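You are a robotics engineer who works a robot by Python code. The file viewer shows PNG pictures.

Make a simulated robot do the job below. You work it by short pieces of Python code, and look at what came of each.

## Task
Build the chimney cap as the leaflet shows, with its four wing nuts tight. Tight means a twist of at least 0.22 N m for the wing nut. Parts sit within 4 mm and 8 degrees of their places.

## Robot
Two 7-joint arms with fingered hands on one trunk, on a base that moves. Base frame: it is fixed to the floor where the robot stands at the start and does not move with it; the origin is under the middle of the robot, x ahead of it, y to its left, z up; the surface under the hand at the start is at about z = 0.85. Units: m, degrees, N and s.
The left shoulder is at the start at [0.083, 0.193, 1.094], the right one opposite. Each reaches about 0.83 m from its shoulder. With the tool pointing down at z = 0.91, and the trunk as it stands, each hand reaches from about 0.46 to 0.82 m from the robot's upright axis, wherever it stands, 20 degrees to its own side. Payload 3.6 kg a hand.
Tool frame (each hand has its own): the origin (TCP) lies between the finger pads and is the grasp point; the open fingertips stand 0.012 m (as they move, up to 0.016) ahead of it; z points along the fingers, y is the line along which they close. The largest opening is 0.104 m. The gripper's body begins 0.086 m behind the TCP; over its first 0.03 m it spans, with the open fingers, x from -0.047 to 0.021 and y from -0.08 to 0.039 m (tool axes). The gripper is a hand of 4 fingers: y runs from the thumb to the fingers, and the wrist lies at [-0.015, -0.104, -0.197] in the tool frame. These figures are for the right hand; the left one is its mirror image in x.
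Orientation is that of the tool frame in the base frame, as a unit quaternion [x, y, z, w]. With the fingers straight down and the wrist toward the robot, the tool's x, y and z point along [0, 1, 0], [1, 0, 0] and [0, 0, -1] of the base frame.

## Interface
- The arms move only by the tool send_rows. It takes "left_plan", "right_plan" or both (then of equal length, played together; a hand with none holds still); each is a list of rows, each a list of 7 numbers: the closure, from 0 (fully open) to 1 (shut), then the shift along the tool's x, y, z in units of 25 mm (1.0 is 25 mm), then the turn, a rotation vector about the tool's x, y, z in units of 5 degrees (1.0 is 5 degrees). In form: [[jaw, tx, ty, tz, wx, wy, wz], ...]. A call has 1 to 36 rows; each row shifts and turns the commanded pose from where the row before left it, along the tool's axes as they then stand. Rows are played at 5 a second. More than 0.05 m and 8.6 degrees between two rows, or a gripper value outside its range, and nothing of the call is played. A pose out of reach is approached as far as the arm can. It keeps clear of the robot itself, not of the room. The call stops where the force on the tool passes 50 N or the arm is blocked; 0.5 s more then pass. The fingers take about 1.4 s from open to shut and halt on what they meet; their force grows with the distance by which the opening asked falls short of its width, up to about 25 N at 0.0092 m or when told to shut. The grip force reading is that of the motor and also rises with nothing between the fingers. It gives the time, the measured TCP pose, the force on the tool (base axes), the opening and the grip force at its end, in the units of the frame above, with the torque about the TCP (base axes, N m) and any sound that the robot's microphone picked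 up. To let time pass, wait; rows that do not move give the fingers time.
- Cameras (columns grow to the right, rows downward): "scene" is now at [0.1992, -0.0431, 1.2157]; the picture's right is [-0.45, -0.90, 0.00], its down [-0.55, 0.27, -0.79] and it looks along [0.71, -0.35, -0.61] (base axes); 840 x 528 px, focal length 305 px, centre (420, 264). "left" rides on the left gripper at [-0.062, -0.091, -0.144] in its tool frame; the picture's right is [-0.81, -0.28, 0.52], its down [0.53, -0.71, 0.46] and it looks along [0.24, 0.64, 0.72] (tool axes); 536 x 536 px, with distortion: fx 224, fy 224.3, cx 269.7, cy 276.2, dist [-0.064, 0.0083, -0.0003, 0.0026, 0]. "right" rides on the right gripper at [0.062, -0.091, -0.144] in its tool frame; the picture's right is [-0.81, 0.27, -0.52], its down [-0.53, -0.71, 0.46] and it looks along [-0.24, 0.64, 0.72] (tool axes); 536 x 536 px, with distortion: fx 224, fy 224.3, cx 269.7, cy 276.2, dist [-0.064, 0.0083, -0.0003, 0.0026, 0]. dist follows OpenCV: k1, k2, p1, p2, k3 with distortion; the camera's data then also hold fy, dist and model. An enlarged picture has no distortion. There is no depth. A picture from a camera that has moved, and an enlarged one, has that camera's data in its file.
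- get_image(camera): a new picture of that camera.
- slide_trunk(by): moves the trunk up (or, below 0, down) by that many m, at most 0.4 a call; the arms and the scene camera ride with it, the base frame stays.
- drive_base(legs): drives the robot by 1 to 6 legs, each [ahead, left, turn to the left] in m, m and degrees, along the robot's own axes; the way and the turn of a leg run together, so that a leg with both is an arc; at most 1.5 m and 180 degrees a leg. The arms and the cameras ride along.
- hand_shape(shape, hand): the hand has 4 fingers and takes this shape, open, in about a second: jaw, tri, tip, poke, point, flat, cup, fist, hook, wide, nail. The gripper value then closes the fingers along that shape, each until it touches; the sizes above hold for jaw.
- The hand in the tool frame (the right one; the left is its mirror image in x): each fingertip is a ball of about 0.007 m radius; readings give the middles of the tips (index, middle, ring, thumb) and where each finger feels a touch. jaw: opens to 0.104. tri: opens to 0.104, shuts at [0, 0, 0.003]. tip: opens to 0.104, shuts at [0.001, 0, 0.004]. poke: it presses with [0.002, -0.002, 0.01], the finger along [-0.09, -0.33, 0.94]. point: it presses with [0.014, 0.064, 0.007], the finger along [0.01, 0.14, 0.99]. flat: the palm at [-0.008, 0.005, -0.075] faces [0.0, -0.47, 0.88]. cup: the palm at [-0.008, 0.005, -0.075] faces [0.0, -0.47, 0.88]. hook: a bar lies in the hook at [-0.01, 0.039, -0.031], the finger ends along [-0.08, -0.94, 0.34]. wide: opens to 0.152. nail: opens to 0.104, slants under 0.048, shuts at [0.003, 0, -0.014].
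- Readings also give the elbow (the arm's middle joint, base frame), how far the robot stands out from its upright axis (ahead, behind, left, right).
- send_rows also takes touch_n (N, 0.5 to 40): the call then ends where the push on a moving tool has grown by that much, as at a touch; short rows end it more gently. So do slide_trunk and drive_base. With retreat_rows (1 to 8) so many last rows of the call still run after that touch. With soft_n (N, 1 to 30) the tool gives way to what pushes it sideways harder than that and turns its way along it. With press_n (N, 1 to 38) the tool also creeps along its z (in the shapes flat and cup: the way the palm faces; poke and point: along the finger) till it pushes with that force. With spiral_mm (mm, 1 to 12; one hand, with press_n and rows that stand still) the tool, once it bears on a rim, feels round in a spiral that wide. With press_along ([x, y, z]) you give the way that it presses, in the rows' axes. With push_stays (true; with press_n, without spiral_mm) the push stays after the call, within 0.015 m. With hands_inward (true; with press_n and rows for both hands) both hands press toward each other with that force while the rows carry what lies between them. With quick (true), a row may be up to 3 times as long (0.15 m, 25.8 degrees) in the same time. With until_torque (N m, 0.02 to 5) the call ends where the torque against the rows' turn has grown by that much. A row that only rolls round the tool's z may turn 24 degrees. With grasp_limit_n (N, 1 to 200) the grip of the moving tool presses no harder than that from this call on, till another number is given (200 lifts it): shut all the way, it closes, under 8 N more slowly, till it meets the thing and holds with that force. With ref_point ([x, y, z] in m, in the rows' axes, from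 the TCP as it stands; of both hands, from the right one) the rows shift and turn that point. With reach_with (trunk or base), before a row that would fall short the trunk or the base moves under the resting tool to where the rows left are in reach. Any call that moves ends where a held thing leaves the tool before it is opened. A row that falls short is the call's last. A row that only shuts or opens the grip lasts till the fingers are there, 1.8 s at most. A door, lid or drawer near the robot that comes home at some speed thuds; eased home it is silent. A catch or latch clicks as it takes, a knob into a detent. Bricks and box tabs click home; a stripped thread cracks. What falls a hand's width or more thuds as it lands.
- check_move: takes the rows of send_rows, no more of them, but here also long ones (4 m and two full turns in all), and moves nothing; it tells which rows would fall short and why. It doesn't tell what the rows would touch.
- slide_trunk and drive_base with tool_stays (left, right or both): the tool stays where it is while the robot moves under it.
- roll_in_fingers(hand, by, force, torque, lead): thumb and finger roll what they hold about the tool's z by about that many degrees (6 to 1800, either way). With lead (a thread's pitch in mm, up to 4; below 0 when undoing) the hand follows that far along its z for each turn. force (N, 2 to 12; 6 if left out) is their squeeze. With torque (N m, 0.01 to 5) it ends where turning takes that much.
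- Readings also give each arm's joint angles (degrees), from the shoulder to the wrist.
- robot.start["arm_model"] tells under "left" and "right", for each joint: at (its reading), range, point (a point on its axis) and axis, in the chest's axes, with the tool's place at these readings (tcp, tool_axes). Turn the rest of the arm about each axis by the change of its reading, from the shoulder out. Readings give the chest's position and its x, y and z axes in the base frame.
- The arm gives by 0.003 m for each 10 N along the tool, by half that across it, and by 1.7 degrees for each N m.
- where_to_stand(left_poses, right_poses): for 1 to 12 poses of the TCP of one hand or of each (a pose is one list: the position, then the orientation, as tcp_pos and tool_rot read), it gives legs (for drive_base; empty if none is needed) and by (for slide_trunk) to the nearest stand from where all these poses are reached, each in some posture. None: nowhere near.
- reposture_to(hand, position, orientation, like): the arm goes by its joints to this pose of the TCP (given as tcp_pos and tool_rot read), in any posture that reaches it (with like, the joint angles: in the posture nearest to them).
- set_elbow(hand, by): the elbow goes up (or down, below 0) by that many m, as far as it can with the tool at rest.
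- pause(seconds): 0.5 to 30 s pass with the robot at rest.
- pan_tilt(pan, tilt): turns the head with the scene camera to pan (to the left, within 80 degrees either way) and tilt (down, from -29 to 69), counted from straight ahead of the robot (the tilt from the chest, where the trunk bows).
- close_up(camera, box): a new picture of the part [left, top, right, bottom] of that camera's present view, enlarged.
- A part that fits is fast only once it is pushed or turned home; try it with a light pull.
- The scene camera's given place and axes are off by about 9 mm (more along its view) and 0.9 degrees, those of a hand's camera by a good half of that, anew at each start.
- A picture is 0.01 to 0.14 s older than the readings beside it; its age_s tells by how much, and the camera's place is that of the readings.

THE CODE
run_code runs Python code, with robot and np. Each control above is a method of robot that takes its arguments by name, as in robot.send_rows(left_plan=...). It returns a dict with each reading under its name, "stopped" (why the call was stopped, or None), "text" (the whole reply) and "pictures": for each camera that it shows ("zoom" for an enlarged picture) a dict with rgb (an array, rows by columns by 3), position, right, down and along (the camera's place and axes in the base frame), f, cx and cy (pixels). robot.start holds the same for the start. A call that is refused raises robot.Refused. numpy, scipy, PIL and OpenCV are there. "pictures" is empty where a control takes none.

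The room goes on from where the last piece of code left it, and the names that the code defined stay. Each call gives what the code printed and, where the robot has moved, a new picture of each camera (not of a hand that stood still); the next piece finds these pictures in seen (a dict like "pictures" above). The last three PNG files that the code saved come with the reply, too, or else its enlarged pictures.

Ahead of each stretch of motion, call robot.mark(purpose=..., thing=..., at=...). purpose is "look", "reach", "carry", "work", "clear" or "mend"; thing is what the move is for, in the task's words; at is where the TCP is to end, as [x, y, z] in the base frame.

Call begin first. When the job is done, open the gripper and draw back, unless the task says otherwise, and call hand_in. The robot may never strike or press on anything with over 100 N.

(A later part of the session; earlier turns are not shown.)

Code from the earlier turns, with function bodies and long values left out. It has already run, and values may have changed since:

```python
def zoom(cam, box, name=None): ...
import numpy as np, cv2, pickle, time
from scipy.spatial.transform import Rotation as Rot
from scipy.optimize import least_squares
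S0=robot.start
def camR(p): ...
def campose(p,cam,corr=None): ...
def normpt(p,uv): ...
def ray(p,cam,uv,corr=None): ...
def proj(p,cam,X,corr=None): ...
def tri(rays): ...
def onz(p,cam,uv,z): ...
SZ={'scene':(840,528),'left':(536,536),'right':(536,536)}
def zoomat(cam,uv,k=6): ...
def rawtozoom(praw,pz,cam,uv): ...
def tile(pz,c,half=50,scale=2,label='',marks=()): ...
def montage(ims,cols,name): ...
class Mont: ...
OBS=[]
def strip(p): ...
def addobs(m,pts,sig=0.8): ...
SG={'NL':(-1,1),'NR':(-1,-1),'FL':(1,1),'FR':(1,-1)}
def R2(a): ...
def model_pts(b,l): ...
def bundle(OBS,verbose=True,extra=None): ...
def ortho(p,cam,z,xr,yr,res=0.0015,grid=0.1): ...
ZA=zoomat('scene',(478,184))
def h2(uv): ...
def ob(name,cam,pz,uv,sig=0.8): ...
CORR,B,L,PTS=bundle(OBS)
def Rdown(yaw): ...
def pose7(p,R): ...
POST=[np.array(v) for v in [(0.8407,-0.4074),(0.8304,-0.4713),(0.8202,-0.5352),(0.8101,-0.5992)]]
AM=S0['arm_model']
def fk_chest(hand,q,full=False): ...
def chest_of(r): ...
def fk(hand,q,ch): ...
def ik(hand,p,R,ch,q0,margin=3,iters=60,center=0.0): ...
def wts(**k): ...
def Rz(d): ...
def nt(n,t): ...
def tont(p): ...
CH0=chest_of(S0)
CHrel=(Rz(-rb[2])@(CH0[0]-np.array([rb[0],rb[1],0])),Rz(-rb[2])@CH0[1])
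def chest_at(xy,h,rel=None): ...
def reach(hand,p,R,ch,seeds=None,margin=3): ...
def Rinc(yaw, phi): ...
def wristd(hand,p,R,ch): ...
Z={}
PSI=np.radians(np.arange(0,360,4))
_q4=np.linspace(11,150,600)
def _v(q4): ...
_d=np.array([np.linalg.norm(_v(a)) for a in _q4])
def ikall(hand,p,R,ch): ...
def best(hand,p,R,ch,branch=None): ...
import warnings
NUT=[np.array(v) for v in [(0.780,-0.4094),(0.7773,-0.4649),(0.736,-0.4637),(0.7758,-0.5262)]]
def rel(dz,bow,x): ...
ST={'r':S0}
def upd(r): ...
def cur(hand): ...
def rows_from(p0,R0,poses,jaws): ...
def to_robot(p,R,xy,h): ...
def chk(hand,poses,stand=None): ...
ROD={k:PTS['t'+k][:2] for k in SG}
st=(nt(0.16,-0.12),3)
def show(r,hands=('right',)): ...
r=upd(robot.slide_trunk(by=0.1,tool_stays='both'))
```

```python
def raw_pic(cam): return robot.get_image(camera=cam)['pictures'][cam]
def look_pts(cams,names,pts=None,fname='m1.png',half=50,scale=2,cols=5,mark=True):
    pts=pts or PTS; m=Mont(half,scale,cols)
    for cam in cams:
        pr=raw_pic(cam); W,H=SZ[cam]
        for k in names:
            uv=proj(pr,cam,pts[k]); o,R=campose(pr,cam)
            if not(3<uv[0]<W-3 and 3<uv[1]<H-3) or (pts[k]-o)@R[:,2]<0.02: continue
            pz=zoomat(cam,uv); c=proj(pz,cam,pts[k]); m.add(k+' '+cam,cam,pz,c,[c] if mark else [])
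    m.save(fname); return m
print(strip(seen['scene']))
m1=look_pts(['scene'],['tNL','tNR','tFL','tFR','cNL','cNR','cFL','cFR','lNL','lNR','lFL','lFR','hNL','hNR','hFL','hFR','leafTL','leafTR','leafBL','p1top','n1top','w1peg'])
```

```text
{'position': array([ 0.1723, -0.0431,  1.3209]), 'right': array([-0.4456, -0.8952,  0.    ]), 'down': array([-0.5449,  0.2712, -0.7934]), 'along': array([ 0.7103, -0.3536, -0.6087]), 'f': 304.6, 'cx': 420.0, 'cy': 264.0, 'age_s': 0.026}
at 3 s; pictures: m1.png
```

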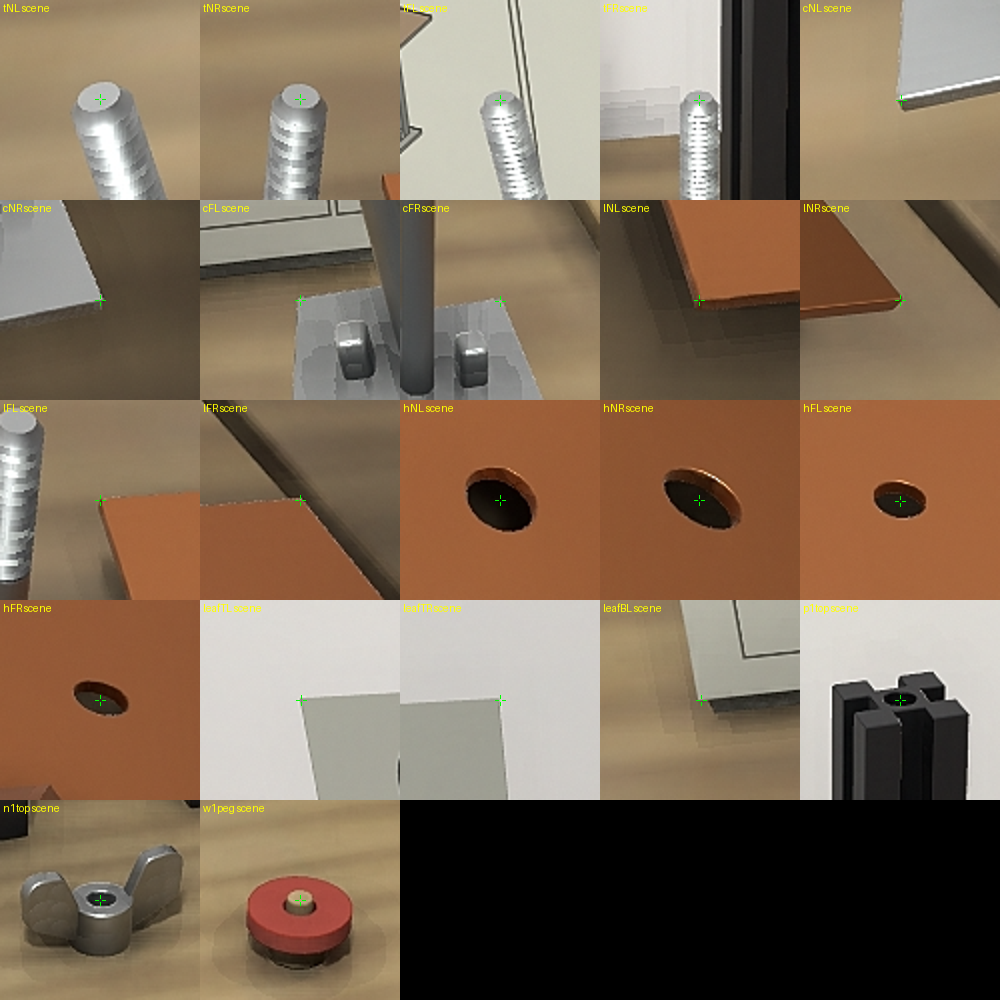

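```python
addobs(m1,[(99,97),(299,96),(501,98),(699,97),(900,98),(102,299),(299,297),(499,297),(700,298),(902,298),(99,498),(301,499),(502,499),(703,498),(900,499),(101,698),(300,699),(498,699),(700,699),(899,699),(101,899),(299,898)])
CORR,B,L,PTS=bundle(OBS)
ROD={k:PTS['t'+k][:2] for k in SG}
for k in ['tNL','tNR','tFL','tFR','p1top','p1bNR','n1top','w1peg']: print(k,PTS[k])
def relnow():
    r=ST['r'];c=chest_of(r);b=r['robot x, y, heading']; return (Rz(-b[2])@(c[0]-np.array([b[0],b[1],0])),Rz(-b[2])@c[1])
CH1=relnow()
for n,t,h in [(0.17,-0.1,0),(0.19,-0.1,0),(0.17,-0.1,10),(0.17,-0.15,10),(0.15,-0.15,15),(0.15,-0.2,20),(0.2,-0.13,-10),(0.2,-0.07,-10)]:
    ch=chest_at(nt(n,t),h,CH1); s=f'{n,t,h} '
    f=lambda P,R:'%3.0f'%max(-9,min(best('right',p,R,ch,1)[0] for p in P))
    s+='posts'+''.join(f([np.r_[q,z] for z in (0.97,1.05)],Rdown(-9)) for q in POST)+' nuts'+''.join(f([np.r_[q,0.88]],Rdown(-9)) for q in NUT)
    for k in SG: s+=' |'+k+''.join(f([np.r_[PTS['t'+k][:2],z] for z in (1.03,1.18)],Rdown(-13.4+y)) for y in (-90,0,90))
    print(s)
```

```text
tNL/s:0.5 tNL/r:0.7 tNL/l:0.2 tNR/s:1.4 tNR/r:0.5 tFL/s:0.9 tFL/r:1.8 tFL/l:0.6 tFR/s:0.7 tFR/r:2.1 cNL/s:0.9 cNL/r:0.6 cNL/l:0.8 cNR/s:0.6 cNR/r:0.6 cFL/s:1.4 cFL/l:1.1 cFR/s:0.7 cFR/r:1.0 lNL/s:1.5 lNL/r:0.9 lNR/s:0.6 lNR/r:0.5 lFL/s:1.0 lFL/r:0.7 hNL/s:0.4 hNL/r:0.6 hNR/s:1.0 hNR/r:0.7 hFL/s:0.5 hFL/r:0.0 leafTL/s:0.4 leafTL/r:0.5 leafTL/l:0.5 leafTR/s:0.4 leafTR/r:0.6 leafTR/l:0.1 leafBL/s:0.1 leafBL/r:0.7 leafBL/l:0.3 p1top/s:0.2 p1top/l:0.5 p1top/r:1.3 n1top/s:0.4 n1top/l:0.2 n1top/r:0.9 w1peg/s:0.3 w1peg/r:1.3 p1bNR/s:0.3 p1bNR/l:0.2 p1bNR/r:0.7 p1bNL/l:0.3 p1bNL/r:0.5 p2bNL/s:0.4 p2bNL/l:0.3 tNL/s:0.2 tNR/s:0.9 tFL/s:0.6 tFR/s:0.3 cNL/s:0.3 cNR/s:0.6 cFL/s:0.8 cFR/s:1.1 lNL/s:0.8 lNR/s:0.4 lFL/s:0.8 lFR/s:0.5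 hNL/s:0.4 hNR/s:0.7 hFL/s:0.2 hFR/s:0.2 leafTL/s:0.5 leafTR/s:0.9 leafBL/s:0.2 p1top/s:0.7 n1top/s:0.3 w1peg/s:0.6
scene [ 1.5997 -1.4714  7.7242] [-0.2522 -0.4884  0.3207] sd [1.6991 1.5686 2.3979] [0.0228 0.109  0.0944]
left [-1.7888 -0.0686 -0.6833] [-0.508   0.1408  0.7152] sd [1.6891 1.5748 2.3899] [0.0832 0.0721 0.1133]
right [-0.3635  1.3816  0.8324] [-0.2898  0.1239 -0.1078] sd [1.5514 1.6102 2.4738] [0.0756 0.0689 0.1091]
B [ 0.533  -0.1505 -0.2362  0.1898  0.2292  0.9183  1.0594] -13.534964325728957 [2.0131 1.6135 2.5595 0.213  0.2492 2.1252 2.1045]
L [ 0.3882 -0.4164 -0.3631  0.2634  0.8844] -20.802743302371507
tNL [ 0.4629 -0.036   1.0594]
tNR [ 0.4185 -0.2206  1.0594]
tFL [ 0.6475 -0.0805  1.0594]
tFR [ 0.603  -0.265   1.0594]
p1top [ 0.8419 -0.4094  0.983 ]
p1bNR [ 0.8286 -0.4193  0.8634]
n1top [ 0.7814 -0.4116  0.8745]
w1peg [ 0.703  -0.386   0.8774]
(0.17, -0.1, 0) posts 34 26 20 29 nuts 39 42 38 35 |NL  1 12 18 |NR  3 -9 -9 |FL -9 21 18 |FR  4 15 21
(0.19, -0.1, 0) posts 39 31 21 25 nuts 36 40 34 38 |NL  0 12 15 |NR  4 -9 -9 |FL -9 21 15 |FR  4 11 19
(0.17, -0.1, 10) posts 37 30 27 35 nuts 36 40 34 37 |NL  2 11 10 |NR  2 -9 -9 |FL -2 19 12 |FR  1  7 26
(0.17, -0.15, 10) posts 41 35 26 30 nuts 35 38 33 43 |NL -1 12 20 |NR  4 -9 -9 |FL -9 20 14 |FR  3 14 19
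(0.15, -0.15, 15) posts 39 32 29 36 nuts 37 39 34 40 |NL  1 12 18 |NR  2 -9 -9 |FL -9 20 14 |FR  2 13 23
(0.15, -0.2, 20) posts 42 37 30 34 nuts 36 37 32 41 |NL -3 12 24 |NR  3 -9 -9 |FL -9 21 13 |FR  3 15 20
(0.2, -0.13, -10) posts 36 30 21 15 nuts 38 41 36 40 |NL -9  0 18 |NR  4 -4 -2 |FL -9 12 20 |FR  5 22 22
(0.2, -0.07, -10) posts 33 24 14 22 nuts 40 43 38 33 |NL -2  8 16 |NR  4 -9 -9 |FL -9 22 18 |FR  4 14 23
at 3 s; pictures: none, as the robot has not moved
```

```python
from scipy.spatial.transform import Slerp
zt=PTS['p1top'][2]
POST=[onz(ZA,'scene',h2(c),zt)[:2] for c in [(371,130),(677,97),(970,65),(1252,34)]]
POST=[q+(PTS['p1top'][:2]-POST[0]) for q in POST]
NUT=[onz(ZA,'scene',h2(u),PTS['n1top'][2])[:2] for u in [(511,757),(749,706),(860,789),(996,650)]]
PEG=[onz(ZA,'scene',h2(u),PTS['w1peg'][2])[:2] for u in [(610,941),(928,889),(1234,839),(1526,792)]]
print(POST,NUT,PEG)
def path(start,wps,v=0.04,w=7.0,blend=0.04,n=None,acc=0.015,vend=0.0):
    """rounded polyline through wps, eased at both ends; one pose per row"""
    P=[np.array(start[0],float)]+[np.array(a[0],float) for a in wps]; Rs=Rot.from_matrix([start[1]]+[a[1] for a in wps])
    seg=np.array([max(np.linalg.norm(P[i+1]-P[i]),np.degrees((Rs[i].inv()*Rs[i+1]).magnitude())*v/w,1e-6) for i in range(len(wps))])
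    S=np.r_[0,np.cumsum(seg)]; sl=Slerp(S,Rs); P=np.array(P)
    lin=lambda s:np.array([np.interp(s,S,P[:,k]) for k in range(3)])
    bl=blend if isinstance(blend,(list,tuple)) else [blend]*len(wps)
    def at(s):
        for i in range(1,len(S)-1):
            b=min(bl[i-1],seg[i-1]/2,seg[i]/2)
            if b>0 and abs(s-S[i])<b:
                u=(s-S[i]+b)/(2*b); p=(1-u)**2*lin(S[i]-b)+2*u*(1-u)*P[i]+u*u*lin(S[i]+b)
                Ra,Rb=sl(S[i]-b),sl(S[i]+b)
                R=Rs[i]*Rot.from_rotvec((1-u)**2*(Rs[i].inv()*Ra).as_rotvec()+u*u*(Rs[i].inv()*Rb).as_rotvec())
                return p,R.as_matrix()
        return lin(s),sl(min(s,S[-1])).as_matrix()
    Ltot=S[-1]; ss=np.linspace(0,Ltot,400); sm=(ss[1:]+ss[:-1])/2
    vel=np.minimum(v,np.minimum(np.sqrt(2*acc*sm),np.sqrt(2*acc*(Ltot-sm)+vend**2)))
    T=np.r_[0,np.cumsum(np.diff(ss)/vel)]; N=n or max(1,int(np.ceil(T[-1])))
    return [at(np.interp(T[-1]*(i+1)/N,T,ss)) for i in range(N)]
JAW={'left':0.0,'right':0.0}
def clo(w): return float(np.clip(1-w/0.104,0,1))
def plan(hand,wps,jaw=None,jfrac=(0,1),start=None,hold=0,**k):
    st=start or cur(hand); ps=path(st,wps,**k); j0=JAW[hand]; j1=j0 if jaw is None else jaw
    u=np.clip(((np.arange(len(ps))+1)/len(ps)-jfrac[0])/max(jfrac[1]-jfrac[0],1e-6),0,1)
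    return rows_from(*st,ps,j0+(j1-j0)*u)+[[float(j1),0,0,0,0,0,0]]*hold
def send(left=None,right=None,quiet=False,**k):
    n=max(len(left or []),len(right or [])); r=None
    for a in (left,right):
        if a: a+= [[a[-1][0],0,0,0,0,0,0]]*(n-len(a))
    for i in range(0,n,36):
        kw={}
        if left: kw['left_plan']=left[i:i+36]
        if right: kw['right_plan']=right[i:i+36]
        r=upd(robot.send_rows(**kw,**k))
        if left: JAW['left']=left[i:i+36][-1][0]
        if right: JAW['right']=right[i:i+36][-1][0]
        if r.get('stopped'): break
    if not quiet:
        show(r,[h for h,a in (('left',left),('right',right)) if a])
        for kk in r:
            if any(s in kk for s in ('short','sound','touch','note','mean','heard','spiral','press')): print('  ',kk,':',r[kk])
    return r
robot.mark(purpose='reach',thing='posts',at=[0.45,-0.33,1.14])
r=upd(robot.hand_shape(shape='tri',hand='right')); print(r['right_fingertips'],r['right_width'])
lp=plan('left',[((0.42,0.30,1.13),Rdown(-45))])
rp=plan('right',[((0.47,-0.34,1.13),Rdown(-12))],jaw=clo(0.05),n=len(lp))
print(robot.check_move(left_plan=lp,right_plan=rp)['text'])
r=send(left=lp,right=rp); print(r['text'])
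```

```text
[array([ 0.8419, -0.4094]), array([ 0.8313, -0.4736]), array([ 0.8209, -0.5377]), array([ 0.8106, -0.602 ])] [array([ 0.7812, -0.4116]), array([ 0.7785, -0.4674]), array([ 0.7371, -0.4661]), array([ 0.7769, -0.5291])] [array([ 0.7032, -0.3861]), array([ 0.6926, -0.45  ]), array([ 0.6821, -0.5142]), array([ 0.6713, -0.5777])]
[[0.0082, 0.0576, 0.0034], [-0.0092, 0.0589, 0.004], [-0.0244, -0.0071, -0.0525], [-0.0003, -0.0597, 0.0021]] 0.1022
every row is in reach
left fingertips at the last pose, as now bent (base frame): [[0.458, 0.255, 1.126], [0.471, 0.266, 1.125], [0.484, 0.277, 1.129], [0.38, 0.342, 1.127]]
right fingertips at the last pose, as now bent (base frame): [[0.528, -0.344, 1.126], [0.525, -0.361, 1.125], [0.457, -0.363, 1.181], [0.411, -0.328, 1.127]]
stopped: None clock 6.0 base [-0.0024, 0.0032, -0.1] chest [0.0464, 0.0002, 1.2018]
left p [0.422, 0.2988, 1.1304] yaw -45.0 z [-0.001  0.002 -1.   ] F [0.2, 0.2, -0.7] T [0.01, 0.04, 0.01] w 0.1036 grip 0.1 q [83.9, 79.7, -27.3, 114.6, 104.9, -83.9, -9.5]
right p [0.4683, -0.3412, 1.1283] yaw -11.7 z [-0.004  0.005 -1.   ] F [0.8, 0.6, -0.2] T [0.01, -0.01, 0.0] w 0.0461 grip 0.1 q [83.6, 68.4, -23.1, 118.6, -113.6, 103.1, -136.2]
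clock: 6.0
left_tcp_pos: [0.422, 0.2988, 1.1304]
left_tool_rot: [0.924, 0.383, 0.0, -0.001]
left_ft_force: [0.2, 0.2, -0.7]
left_torque: [0.01, 0.04, 0.01]
left_width: 0.1036
left_finger_force: 0.1
left_shape: jaw
left_fingertips: [[-0.0064, 0.0585, 0.0028], [0.0111, 0.0593, 0.0039], [0.0283, 0.0597, -0.0002], [-0.0004, -0.059, 0.0021]]
left_joint angles: [83.9, 79.7, -27.3, 114.6, 104.9, -83.9, -9.5]
left_elbow: [0.1379, 0.4957, 1.1778]
right_tcp_pos: [0.4683, -0.3412, 1.1283]
right_tool_rot: [0.775, 0.631, 0.0, -0.003]
right_ft_force: [0.8, 0.6, -0.2]
right_torque: [0.01, -0.01, 0.0]
right_width: 0.0461
right_finger_force: 0.1
right_shape: tri
right_fingertips: [[0.0069, 0.0315, 0.0034], [-0.0094, 0.0308, 0.0028], [-0.0251, -0.0068, -0.0558], [0.0012, -0.0248, 0.0014]]
right_joint angles: [83.6, 68.4, -23.1, 118.6, -113.6, 103.1, -136.2]
right_elbow: [0.1866, -0.4792, 1.1489]
left joints allow a turn about the tool's z of: [160.0, -180.0]
right joints allow a turn about the tool's z of: [140.0, -30.0]
trunk travel left (down, up): [-0.425, 0.111]
robot x, y, heading: [-0.0024, 0.0032, -0.1]
stands out: [0.533, 0.26, 0.567, 0.555]
chest position: [0.0464, 0.0002, 1.2018]
chest axes: [[0.8988, 0.0, -0.4383], [0.0, 1.0, 0.0], [0.4383, 0.0, 0.8988]]
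head pan, tilt: [-26.5, 37.5]
at 6 s; pictures: scene, right, left
```

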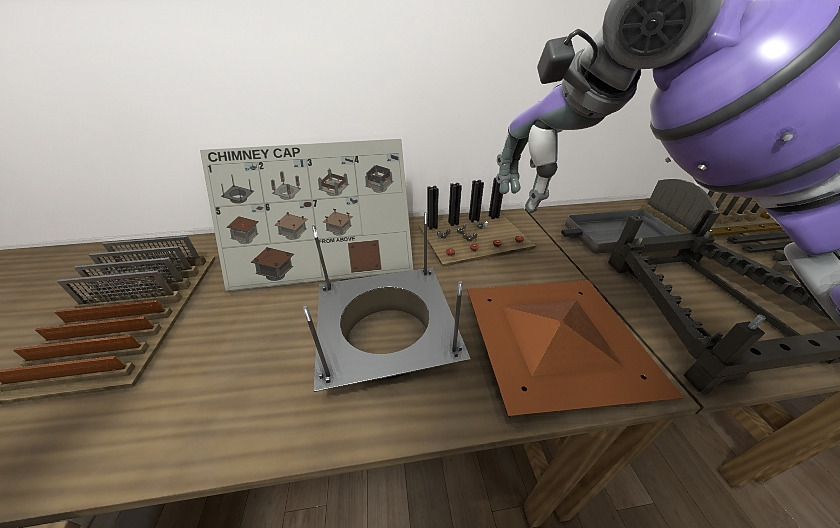

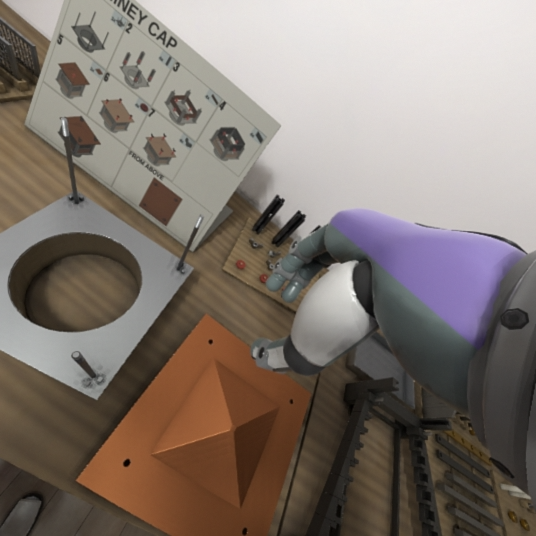

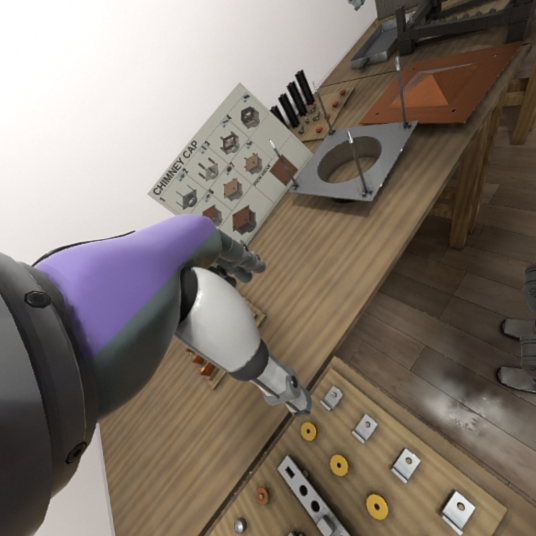

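```python
m1=look_pts(['right'],['tNR','tFL','tFR','cNR','cFR','lNL','lFL','hNL','hFL','hFR','hNR','leafTR','p1top','n1top','w1peg'])
m2=look_pts(['left'],['tNL','tNR','tFL','tFR','cNL','cNR','cFL','lNL','lNR','hNL','leafTL','leafTR','p1top','n1top','w1peg'],fname='m2.png')
```

```text
at 6 s; pictures: m1.png, m2.png
```

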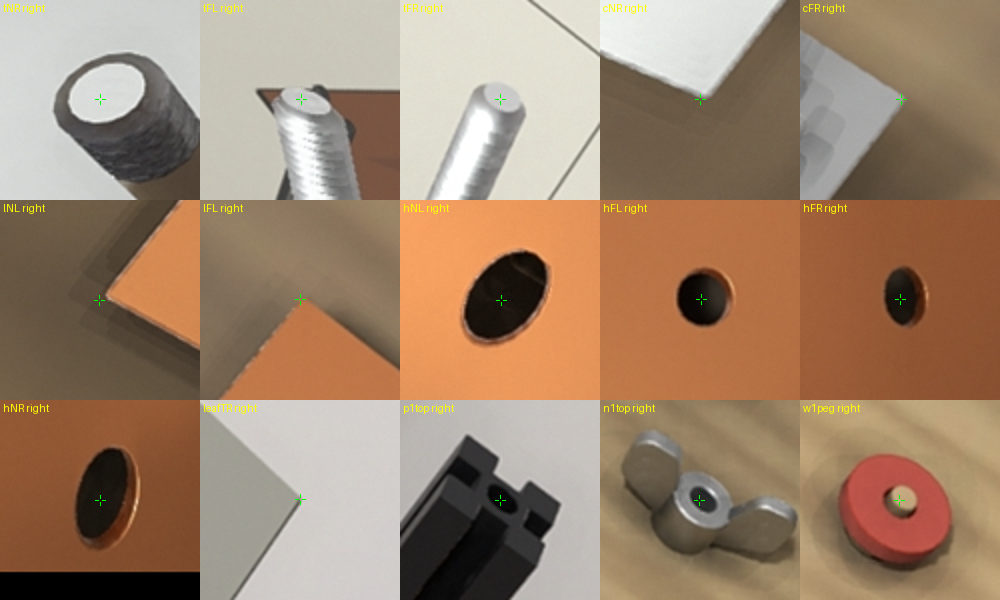

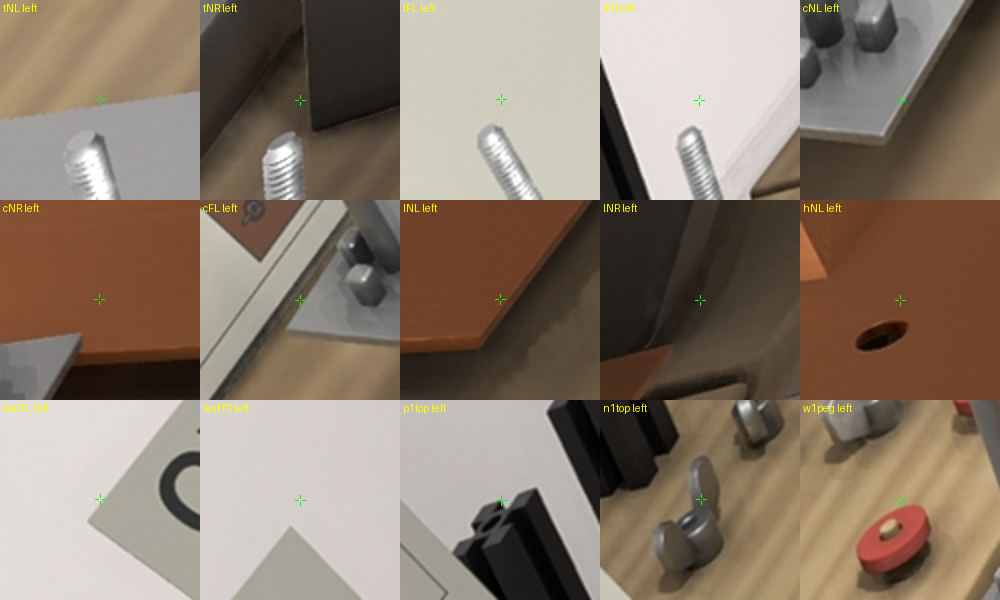

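```python
addobs(m1,[(107,93),(305,102),(502,96),(706,97),(905,98),(105,297),(304,297),(506,297),(705,297),(906,296),(107,497),(301,499),(502,499),(703,498),(904,498)])
addobs(m2,[(81,138),(284,139),(489,131),(688,132),(884,137),(82,333),(288,329),(481,343),(674,344),(882,335),(88,521),(291,526),(490,521),(691,521),(890,525)])
CORR,B,L,PTS=bundle(OBS)
```

```text
tNL/s:0.6 tNL/r:0.8 tNL/l:1.8 tNR/s:1.4 tNR/r:0.5 tFL/s:0.7 tFL/r:1.7 tFL/l:0.5 tFR/s:0.8 tFR/r:1.7 cNL/s:0.6 cNL/r:1.0 cNL/l:2.2 cNR/s:0.9 cNR/r:0.6 cFL/s:1.9 cFL/l:0.3 cFR/s:1.2 cFR/r:1.0 lNL/s:1.1 lNL/r:0.6 lNR/s:1.5 lNR/r:1.7 lFL/s:0.2 lFL/r:0.6 hNL/s:1.0 hNL/r:0.1 hNR/s:1.7 hNR/r:0.6 hFL/s:1.3 hFL/r:0.1 leafTL/s:0.6 leafTL/r:1.7 leafTL/l:1.3 leafTR/s:0.8 leafTR/r:0.9 leafTR/l:1.7 leafBL/s:0.5 leafBL/r:1.3 leafBL/l:0.0 p1top/s:0.3 p1top/l:1.7 p1top/r:1.9 n1top/s:0.7 n1top/l:1.0 n1top/r:0.9 w1peg/s:0.6 w1peg/r:1.5 p1bNR/s:0.8 p1bNR/l:0.7 p1bNR/r:0.3 p1bNL/l:0.2 p1bNL/r:0.3 p2bNL/s:0.5 p2bNL/l:0.3 tNL/s:1.1 tNR/s:1.1 tFL/s:1.3 tFR/s:0.2 cNL/s:1.1 cNR/s:0.4 cFL/s:1.2 cFR/s:1.2 lNL/s:0.9 lNR/s:1.6 lFL/s:0.8 lFR/s:0.5 hNL/s:0.3 hNR/s:0.3 hFL/s:0.4 hFR/s:0.4 leafTL/s:1.6 leafTR/s:1.6 leafBL/s:0.9 p1top/s:1.2 n1top/s:1.0 w1peg/s:0.6 tNR/r:0.6 tFL/r:0.9 tFR/r:1.1 cNR/r:1.1 cFR/r:1.2 lNL/r:0.8 lFL/r:0.5 hNL/r:0.3 hFL/r:0.6 hFR/r:1.4 hNR/r:0.8 leafTR/r:0.9 p1top/r:0.2 n1top/r:0.6 w1peg/r:0.5 tNL/l:1.5 tNR/l:0.8 tFL/l:1.6 tFR/l:0.8 cNL/l:1.8 cNR/l:0.8 cFL/l:0.9 lNL/l:3.5 lNR/l:2.8 hNL/l:0.6 leafTL/l:0.6 leafTR/l:1.2 p1top/l:1.2 n1top/l:0.2 w1peg/l:0.1
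scene [-2.2434 -1.0528  9.6712] [-0.1631 -0.2143  0.5638] sd [0.3602 1.5888 1.2783] [0.0183 0.0229 0.0198]
left [-3.8338 -1.6552  2.9788] [-0.1709  0.2934  0.8829] sd [1.068  0.9403 1.502 ] [0.0238 0.024  0.0272]
right [-1.3671  0.2164  2.5991] [-0.3826  0.3171  0.2145] sd [1.0739 0.9232 1.5006] [0.0214 0.0247 0.0249]
B [ 0.5371 -0.1504 -0.2424  0.1908  0.2302  0.9159  1.0576] -13.888372680712614 [0.2586 0.272  0.4423 0.0892 0.1192 2.0134 2.0112]
L [ 0.3902 -0.4166 -0.3695  0.2648  0.8814] -21.173226214160557
at 6 s; pictures: none, as the robot has not moved
```

```python
def vkey(cam,p): return (cam,)+tuple(np.round(p['position'],4))+tuple(np.round(p['along'],4))
VC={}
def campose(p,cam,corr=None):
    c=(corr or CORR)[cam]+(VC.get(vkey(cam,p),0) if corr is None else 0)
    R=camR(p); U,_,Vt=np.linalg.svd(R); R=U@Vt
    return np.array(p['position'])+R@c[:3], R@Rot.from_rotvec(c[3:]).as_matrix()
CAMS=['scene','left','right']
def bundle(OBS,verbose=True,sv=(0.0006,0.1),known=None):
    mp=model_pts(B,L); known=known or {}
    names=sorted({o[0] for o in OBS}); free=[k for k in names if k not in mp and k not in known]
    X0=[tri([ray(o[2],o[1],o[3]) for o in OBS if o[0]==k])[0] for k in free]
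    views=[]; vi=[]; vp=[]
    for o in OBS:
        k=vkey(o[1],o[2])
        if k not in views: views.append(k); vp.append(o[2])
        vi.append(views.index(k))
    vi=np.array(vi); vc=np.array([CAMS.index(k[0]) for k in views])
    VO=np.array([p['position'] for p in vp]); VR=Rot.from_matrix([camR(p) for p in vp])
    N=np.array([normpt(o[2],o[3])[0] for o in OBS]); Wt=np.array([o[2]['f']/o[4] for o in OBS])
    nf=3*len(free)
    x0=np.r_[CORR['scene'],CORR['left'],CORR['right'],B,L,np.ravel(X0),np.zeros(6*len(views))]
    pr=np.array([.004,.004,.007,.009,.009,.009]); pv=np.r_[[sv[0]]*3,[np.radians(sv[1])]*3]
    def pts_of(x):
        pts=model_pts(x[18:25],x[25:30]); pts.update(known); pts.update({k:x[30+3*i:33+3*i] for i,k in enumerate(free)}); return pts
    def f(x):
        pts=pts_of(x); V=x[30+nf:].reshape(-1,6); C=x[:18].reshape(3,6)[vc]+V
        O=VO+VR.apply(C[:,:3]); R=(VR*Rot.from_rotvec(C[:,3:])).as_matrix()
        X=np.array([pts[o[0]] for o in OBS]); Y=np.einsum('ni,nij->nj',X-O[vi],R[vi])
        r=(Y[:,:2]/Y[:,2:]-N)*Wt[:,None]
        return np.r_[r.ravel(),x[:6]/pr,x[6:12]/pr/.55,x[12:18]/pr/.55,(V/pv).ravel()]
    s=least_squares(f,x0,x_scale=1e-3,loss='soft_l1',f_scale=2.5); x=s.x
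    sd=np.sqrt(np.diag(np.linalg.inv(s.jac.T@s.jac))); r=f(x)
    corr={c:x[6*i:6*i+6] for i,c in enumerate(CAMS)}; V=x[30+nf:].reshape(-1,6)
    VC.clear(); VC.update({k:V[i] for i,k in enumerate(views)})
    if verbose:
        e=np.array([np.linalg.norm(r[2*i:2*i+2])*o[4] for i,o in enumerate(OBS)])
        print('rms px %.2f'%np.sqrt((e**2).mean()),[(o[0],o[1],round(float(a),1)) for o,a in zip(OBS,e) if a>2.2])
        for i,c in enumerate(corr): print(c,np.round(corr[c][:3]*1000,1),np.round(np.degrees(corr[c][3:]),2),'sd',np.round(sd[6*i:6*i+3]*1000,1),np.round(np.degrees(sd[6*i+3:6*i+6]),2))
        if verbose>1:
            for k,v in zip(views,V): print('  ',k[0],np.array(k[1:4]),np.round(v[:3]*1000,1),np.round(np.degrees(v[3:]),2))
        print('B',x[18:25],np.degrees(x[20]),np.round(sd[18:25]*1000,1));print('L',x[25:30],np.degrees(x[27]))
    return corr,x[18:25],x[25:30],pts_of(x)
CORR,B,L,PTS=bundle(OBS,2)
for k in ['tNL','tNR','tFL','tFR','p1top','p1bNR','n1top','w1peg']: print(k,PTS[k])
st=(nt(0.16,-0.09),5); print(st)
ROD={k:PTS['t'+k][:2] for k in SG}
for k,y in (('FR',0),('FL',0),('NL',0),('NL',90),('NR',90),('NR',0)):
    ps=[(np.r_[POST[3],1.05],Rdown(-9)),(np.r_[POST[3],0.97],Rdown(-9)),(np.r_[POST[3]+[-.03,.03],1.05],Rdown(-9)),(np.r_[ROD[k]+[0.03,-0.05],1.18],Rdown(-13.4+y)),(np.r_[ROD[k],1.18],Rdown(-13.4+y)),(np.r_[ROD[k],1.03],Rdown(-13.4+y))]
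    r=chk('right',ps,st); print(k,y,r['text'].split('\n')[0])
```

```text
rms px 0.78 [('lNL', 'left', 3.4)]
scene [ 0.4 -1.   9.6] [-0.22 -0.42  0.38] sd [1.4 1.6 2.1] [0.07 0.12 0.1 ]
left [-2.3 -2.1  2.1] [-0.37  0.23  0.71] sd [1.4 1.2 1.9] [0.1  0.09 0.11]
right [0.  1.1 3.3] [-0.28  0.13  0.01] sd [1.5 1.5 2.2] [0.09 0.09 0.11]
   scene [ 0.1992 -0.0431  1.2157] [-0.   0.   0.3] [-0.01 -0.01  0.  ]
   right [ 0.2777 -0.2581  1.2843] [ 0.   0.  -0.1] [-0.03  0.04 -0.04]
   left [0.5043 0.0025 1.3212] [-0.2  0.2  0.3] [-0.09 -0.04  0.06]
   scene [ 0.1723 -0.0431  1.3209] [ 0.1 -0.1 -0.2] [ 0.01 -0.01  0.01]
   right [ 0.3927 -0.2626  1.2727] [-0.   0.   0.2] [ 0.   -0.02  0.04]
   left [0.3123 0.3186 1.2747] [ 0.1 -0.3 -0.2] [0.05 0.07 0.  ]
B [ 0.5364 -0.1511 -0.2377  0.1908  0.2304  0.9151  1.057 ] -13.619126288075584 [1.4 1.2 2.2 0.4 0.5 2.1 2.1]
L [ 0.3905 -0.4181 -0.3646  0.2649  0.881 ] -20.89087301937762
tNL [ 0.4661 -0.0359  1.057 ]
tNR [ 0.4212 -0.2214  1.057 ]
tFL [ 0.6516 -0.0808  1.057 ]
tFR [ 0.6067 -0.2663  1.057 ]
p1top [ 0.8465 -0.4117  0.9804]
p1bNR [ 0.8331 -0.4217  0.8602]
n1top [ 0.7857 -0.4139  0.8714]
w1peg [ 0.7073 -0.3883  0.8739]
(array([ 0.1267, -0.1328]), 5)
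FR 0 right hand would fall short: row 1 (row 1: joint 7 at its end (1 is at the shoulder); short by 0.007 m and 0.0 degrees; another posture of the arm reaches the last pose; with reach_with the robot looks for a place from which the rows are in reach)
FL 0 right hand would fall short: row 1 (row 1: joint 7 at its end (1 is at the shoulder); short by 0.007 m and 0.0 degrees; another posture of the arm reaches the last pose; with reach_with the robot looks for a place from which the rows are in reach)
NL 0 right hand would fall short: row 1, 5 (row 1: joint 7 at its end (1 is at the shoulder); short by 0.007 m and 0.0 degrees; another posture of the arm reaches the last pose; with reach_with the robot looks for a place from which the rows are in reach)
NL 90 right hand would fall short: row 1 (row 1: joint 7 at its end (1 is at the shoulder); short by 0.007 m and 0.0 degrees; another posture of the arm reaches the last pose; with reach_with the robot looks for a place from which the rows are in reach)
NR 90 right hand would fall short: row 1, 4, 5, 6 (row 1: joint 7 at its end (1 is at the shoulder); short by 0.007 m and 0.0 degrees; the last pose is in reach with the trunk moved by 0.1 m; with reach_with the robot looks for a place from which the rows are in reach)
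NR 0 right hand would fall short: row 1, 4, 5, 6 (row 1: joint 7 at its end (1 is at the shoulder); short by 0.007 m and 0.0 degrees; no clear posture reaches the last pose from here; it does with the base -0.1 m ahead and 0.0 to the left; it does with the tool turned by [-28.0, 10.0, 0.0] degrees about the base axes; with reach_with the robot looks for a place from which the rows are in reach)
at 6 s; pictures: scene
```

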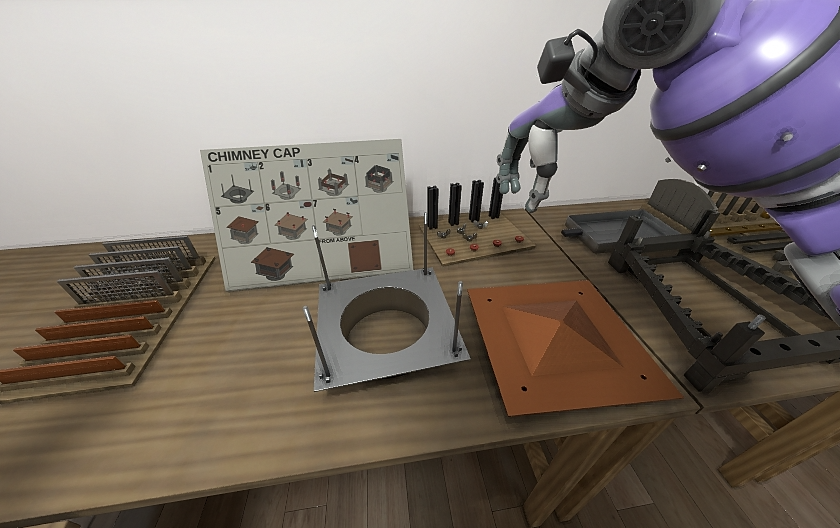

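```python
def refresh():
    global ROD,POST,NUT,PEG
    ROD={k:PTS['t'+k][:2] for k in SG}
    POST=[onz(ZA,'scene',h2(c),PTS['p1top'][2])[:2] for c in [(371,130),(677,97),(970,65),(1252,34)]]
    POST=[q+(PTS['p1top'][:2]-POST[0]) for q in POST]
    NUT=[onz(ZA,'scene',h2(u),PTS['n1top'][2])[:2] for u in [(511,757),(749,706),(860,789),(996,650)]]
    PEG=[onz(ZA,'scene',h2(u),PTS['w1peg'][2])[:2] for u in [(610,941),(928,889),(1234,839),(1526,792)]]
refresh()
for n,t,h in [(0.17,-0.09,5),(0.06,-0.05,0)]:
  for br in (1,-1):
    ch=chest_at(nt(n,t),h,CH1); s=f'{n,t,h} br{br} '
    f=lambda P,R:'%3.0f'%max(-9,min(best('right',p,R,ch,br)[0] for p in P))
    s+='posts'+''.join(f([np.r_[q,z] for z in (0.97,1.05)],Rdown(-9)) for q in POST)+' nuts'+''.join(f([np.r_[q,0.88]],Rdown(-9)) for q in NUT)
    for k in SG: s+=' |'+k+''.join(f([np.r_[PTS['t'+k][:2],z] for z in (1.03,1.18)],Rdown(-13.4+y)) for y in (-90,-45,0,45,90,135))
    print(s)
ch=chest_at(nt(0.17,-0.09),5,CH1)
for p in (np.r_[POST[3],0.97],np.r_[POST[0],0.97],np.r_[ROD['FR'],1.18],np.r_[ROD['FL'],1.18]):
    print([ (round(best('right',p,Rdown(-11),ch,b)[0]),np.round(best('right',p,Rdown(-11),ch,b)[1])) for b in (1,-1)])
```

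```text
(0.17, -0.09, 5) br1 posts 34 25 25 32 nuts 39 43 37 33 |NL  2  5 12  8 13 28 |NR  2 -2 -9 -9 -9  6 |FL -5 11 21 34 15 27 |FR  3  6 11 14 24 22
(0.17, -0.09, 5) br-1 posts 48 47 42 32 nuts 59 62 51 55 |NL -2  5 12  8 13 30 |NR  2 -2 -9 -9 -9  6 |FL -5 11 21 34 40 24 |FR  3  6 11 14 31 20
(0.06, -0.05, 0) br1 posts -9 -9 -9 -9 nuts -0 -9 25 -9 |NL  2  7 16 17  6 33 |NR  1  3 -6 -2 15 24 |FL -9 15 27 16 31 -9 |FR  6 14 26  3 31 -0
(0.06, -0.05, 0) br-1 posts -9 -9 -9 -9 nuts -0 -9 25 -9 |NL  2  7 16 17 28 30 |NR  1  3 -6 -2 15 21 |FL -9 15 27 39 31 -9 |FR  6 14 26 37 31 -1
[(34, array([123.,  11., 111.,  54., 102.,  53., 121.])), (34, array([ 81.,  44., -12.,  54.,  38., -73.,  -2.]))]
[(41, array([ 120.,   46., -104.,   69., -111.,   54., -131.])), (49, array([117.,  47., -98.,  69.,  67., -56.,  48.]))]
[(18, array([-27., 129.,  85., 122., -95.,  95., -95.])), (18, array([-27., 129.,  85., 122.,  85., -95.,  85.]))]
[(21, array([149.,  15., -98.,  95., -94.,  92., -87.])), (21, array([149.,  15., -98.,  95.,  86., -92.,  93.]))]
at 6 s; pictures: none, as the robot has not moved
```

```python
pl=raw_pic('left')
print('toes',onz(pl,'left',(503,327),0.03),onz(pl,'left',(499,375),0.03),'knee',[onz(pl,'left',(525,272),z) for z in (0.35,0.5,0.65)])
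ch=chest_of(ST['r']); p=np.array([0.56,-0.37,1.13]); R=Rdown(-14)
Q,m,el=ikall('right',p,R,ch); ok=(Q[:,5]<0)&(m>10)
for q,mm,e in list(zip(Q[ok],m[ok],el[ok]))[::2]: print(np.round(q),round(mm),np.round(e,2))
```

```text
toes [ 0.0855 -0.0932  0.03  ] [0.0847 0.1062 0.03  ] knee [array([ 0.0992, -0.1874,  0.35  ]), array([ 0.1342, -0.1057,  0.5   ]), array([ 0.1693, -0.024 ,  0.65  ])]
[ 156.   66. -117.   96.   81.  -70.   44.] 14 [ 0.19 -0.47  1.28]
[142.  67. -99.  96.  76. -76.  43.] 28 [ 0.2  -0.47  1.25]
[127.  67. -80.  96.  72. -82.  41.] 33 [ 0.21 -0.47  1.23]
[113.  66. -62.  96.  67. -88.  39.] 27 [ 0.22 -0.47  1.2 ]
[103.  62. -47.  96.  62. -94.  36.] 21 [ 0.23 -0.46  1.18]
[ 96.  58. -35.  96.  56. -99.  33.] 16 [ 0.24 -0.45  1.15]
[  91.   53.  -25.   96.   50. -104.   29.] 11 [ 0.25 -0.43  1.13]
[  2. 132.  17.  96. 103. -46.  43.] 15 [ 0.18 -0.42  1.38]
[ -1. 127.  25.  96.  97. -52.  45.] 20 [ 0.18 -0.43  1.36]
[ -6. 122.  35.  96.  91. -58.  45.] 25 [ 0.18 -0.45  1.33]
[-14. 118.  47.  96.  86. -64.  45.] 29 [ 0.18 -0.46  1.31]
[-24. 114.  63.  96.  81. -70.  44.] 33 [ 0.19 -0.47  1.28]
[-38. 113.  81.  96.  76. -76.  43.] 28 [ 0.2  -0.47  1.25]
[-53. 113. 100.  96.  72. -82.  41.] 13 [ 0.21 -0.47  1.23]
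at 6 s; pictures: none, as the robot has not moved
```

```python
robot.mark(purpose='reach',thing='posts',at=[0.72,-0.45,1.13])
r=upd(robot.reposture_to(hand='right',position=[0.56,-0.37,1.13],orientation=pose7(p,R)[3:],like=[113,66,-62,96,67,-88,39])); show(r)
def drive_to(xy,h,**k):
    b=ST['r']['robot x, y, heading']; d=R2(-np.radians(b[2]))@(np.array(xy)-b[:2]); dh=h-b[2]
    if abs(dh)>1e-3:
        a=np.radians(dh); d=R2(-a/2)@d*(a/2)/np.sin(a/2)
    return upd(robot.drive_base(legs=[[float(d[0]),float(d[1]),float(dh)]],**k))
if not r['stopped']:
    print(nt(0.17,-0.09)); r=drive_to(nt(0.17,-0.09),5); print(r['text'])
```

```text
stopped: None clock 10.3 base [-0.0024, 0.0032, -0.1] chest [0.0465, -0.0009, 1.203]
right p [0.5592, -0.371, 1.1296] yaw -13.8 z [-0.002 -0.001 -1.   ] F [-0.4, 0.6, -1.3] T [0.0, 0.01, 0.0] w 0.0499 grip 0.0 q [110.2, 64.8, -57.6, 96.0, 65.4, -89.3, 38.5]
[ 0.1363 -0.1358]
clock: 12.6
left_tcp_pos: [0.5342, 0.1943, 1.1305]
left_tool_rot: [0.906, 0.423, 0.001, 0.0]
left_ft_force: [0.1, -0.7, 0.0]
left_torque: [-0.02, 0.02, 0.05]
left_width: 0.1036
left_finger_force: 0.0
left_shape: jaw
left_fingertips: [[-0.0064, 0.0585, 0.0028], [0.0111, 0.0593, 0.0039], [0.0283, 0.0597, -0.0002], [-0.0004, -0.059, 0.0021]]
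left_joint angles: [83.7, 79.9, -27.7, 114.7, 104.9, -83.4, -9.5]
left_elbow: [0.2321, 0.3689, 1.1787]
right_tcp_pos: [0.729, -0.4586, 1.1292]
right_tool_rot: [0.76, 0.65, -0.001, 0.0]
right_ft_force: [0.2, 0.6, 0.4]
right_torque: [0.01, 0.01, -0.03]
right_width: 0.0499
right_finger_force: 0.0
right_shape: tri
right_fingertips: [[0.0069, 0.0315, 0.0034], [-0.009, 0.0324, 0.0047], [-0.0251, -0.0068, -0.0558], [-0.0007, -0.033, 0.0029]]
right_joint angles: [110.1, 64.8, -57.5, 96.0, 65.4, -89.3, 38.5]
right_elbow: [0.3998, -0.5824, 1.1965]
trunk travel left (down, up): [-0.426, 0.11]
robot x, y, heading: [0.1399, -0.1366, 4.7]
stands out: [0.624, 0.26, 0.567, 0.536]
chest position: [0.1868, -0.1348, 1.203]
chest axes: [[0.8962, 0.078, -0.4367], [-0.0866, 0.9962, 0.0003], [0.4351, 0.0375, 0.8996]]
head pan, tilt: [-26.5, 37.5]
at 13 s; pictures: scene, right, left
```

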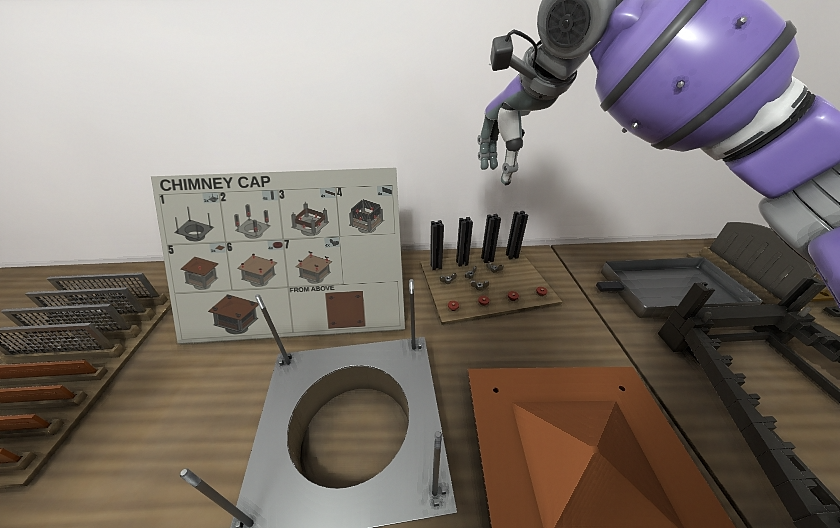

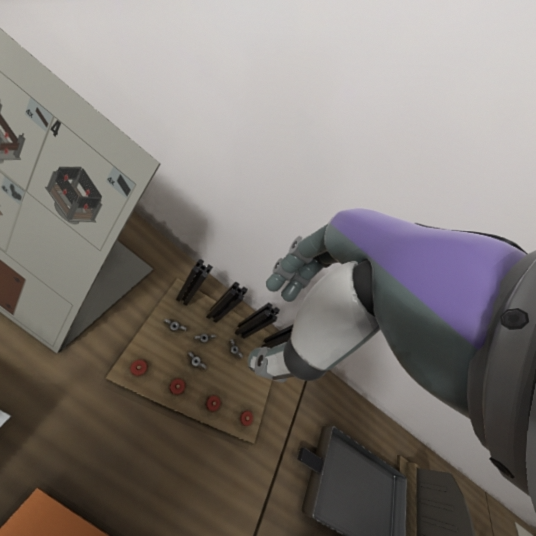

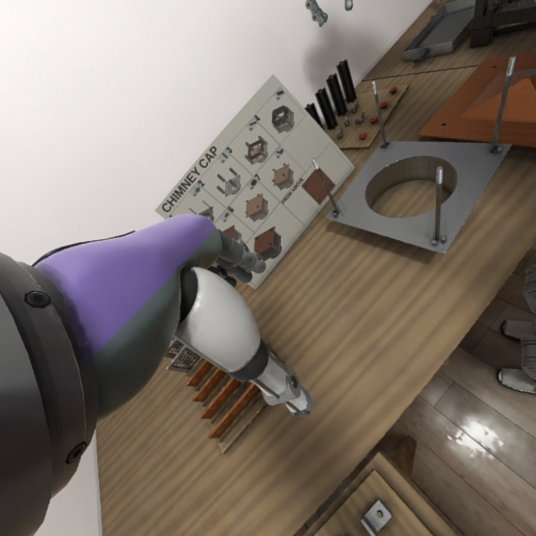

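```python
for i in range(4):
    PTS.setdefault(f'p{i+1}top',np.r_[POST[i],PTS['p1top'][2]]); PTS.setdefault(f'n{i+1}top',np.r_[NUT[i],PTS['n1top'][2]]); PTS.setdefault(f'w{i+1}peg',np.r_[PEG[i],PTS['w1peg'][2]])
m1=look_pts(['scene'],['tNL','tNR','tFL','tFR','cNR','cFL','cFR','lFL','lFR','hFL','hFR','leafTL','leafTR','leafBL','p1top','p2top','p3top','p4top','n1top','w1peg','n4top','w4peg'])
m2=look_pts(['right'],['leafTR','lFL','p1top','p2top','p3top','n1top','n2top','n3top','n4top','w1peg','w2peg','w3peg','w4peg'],fname='m2.png')
m3=look_pts(['left'],['tNL','tNR','tFL','tFR','cNL','cNR','cFL','cFR','leafTL','leafTR','p1top','p2top','p3top','p4top','w1peg'],fname='m3.png')
```

```text
at 13 s; pictures: m1.png, m2.png, m3.png
```

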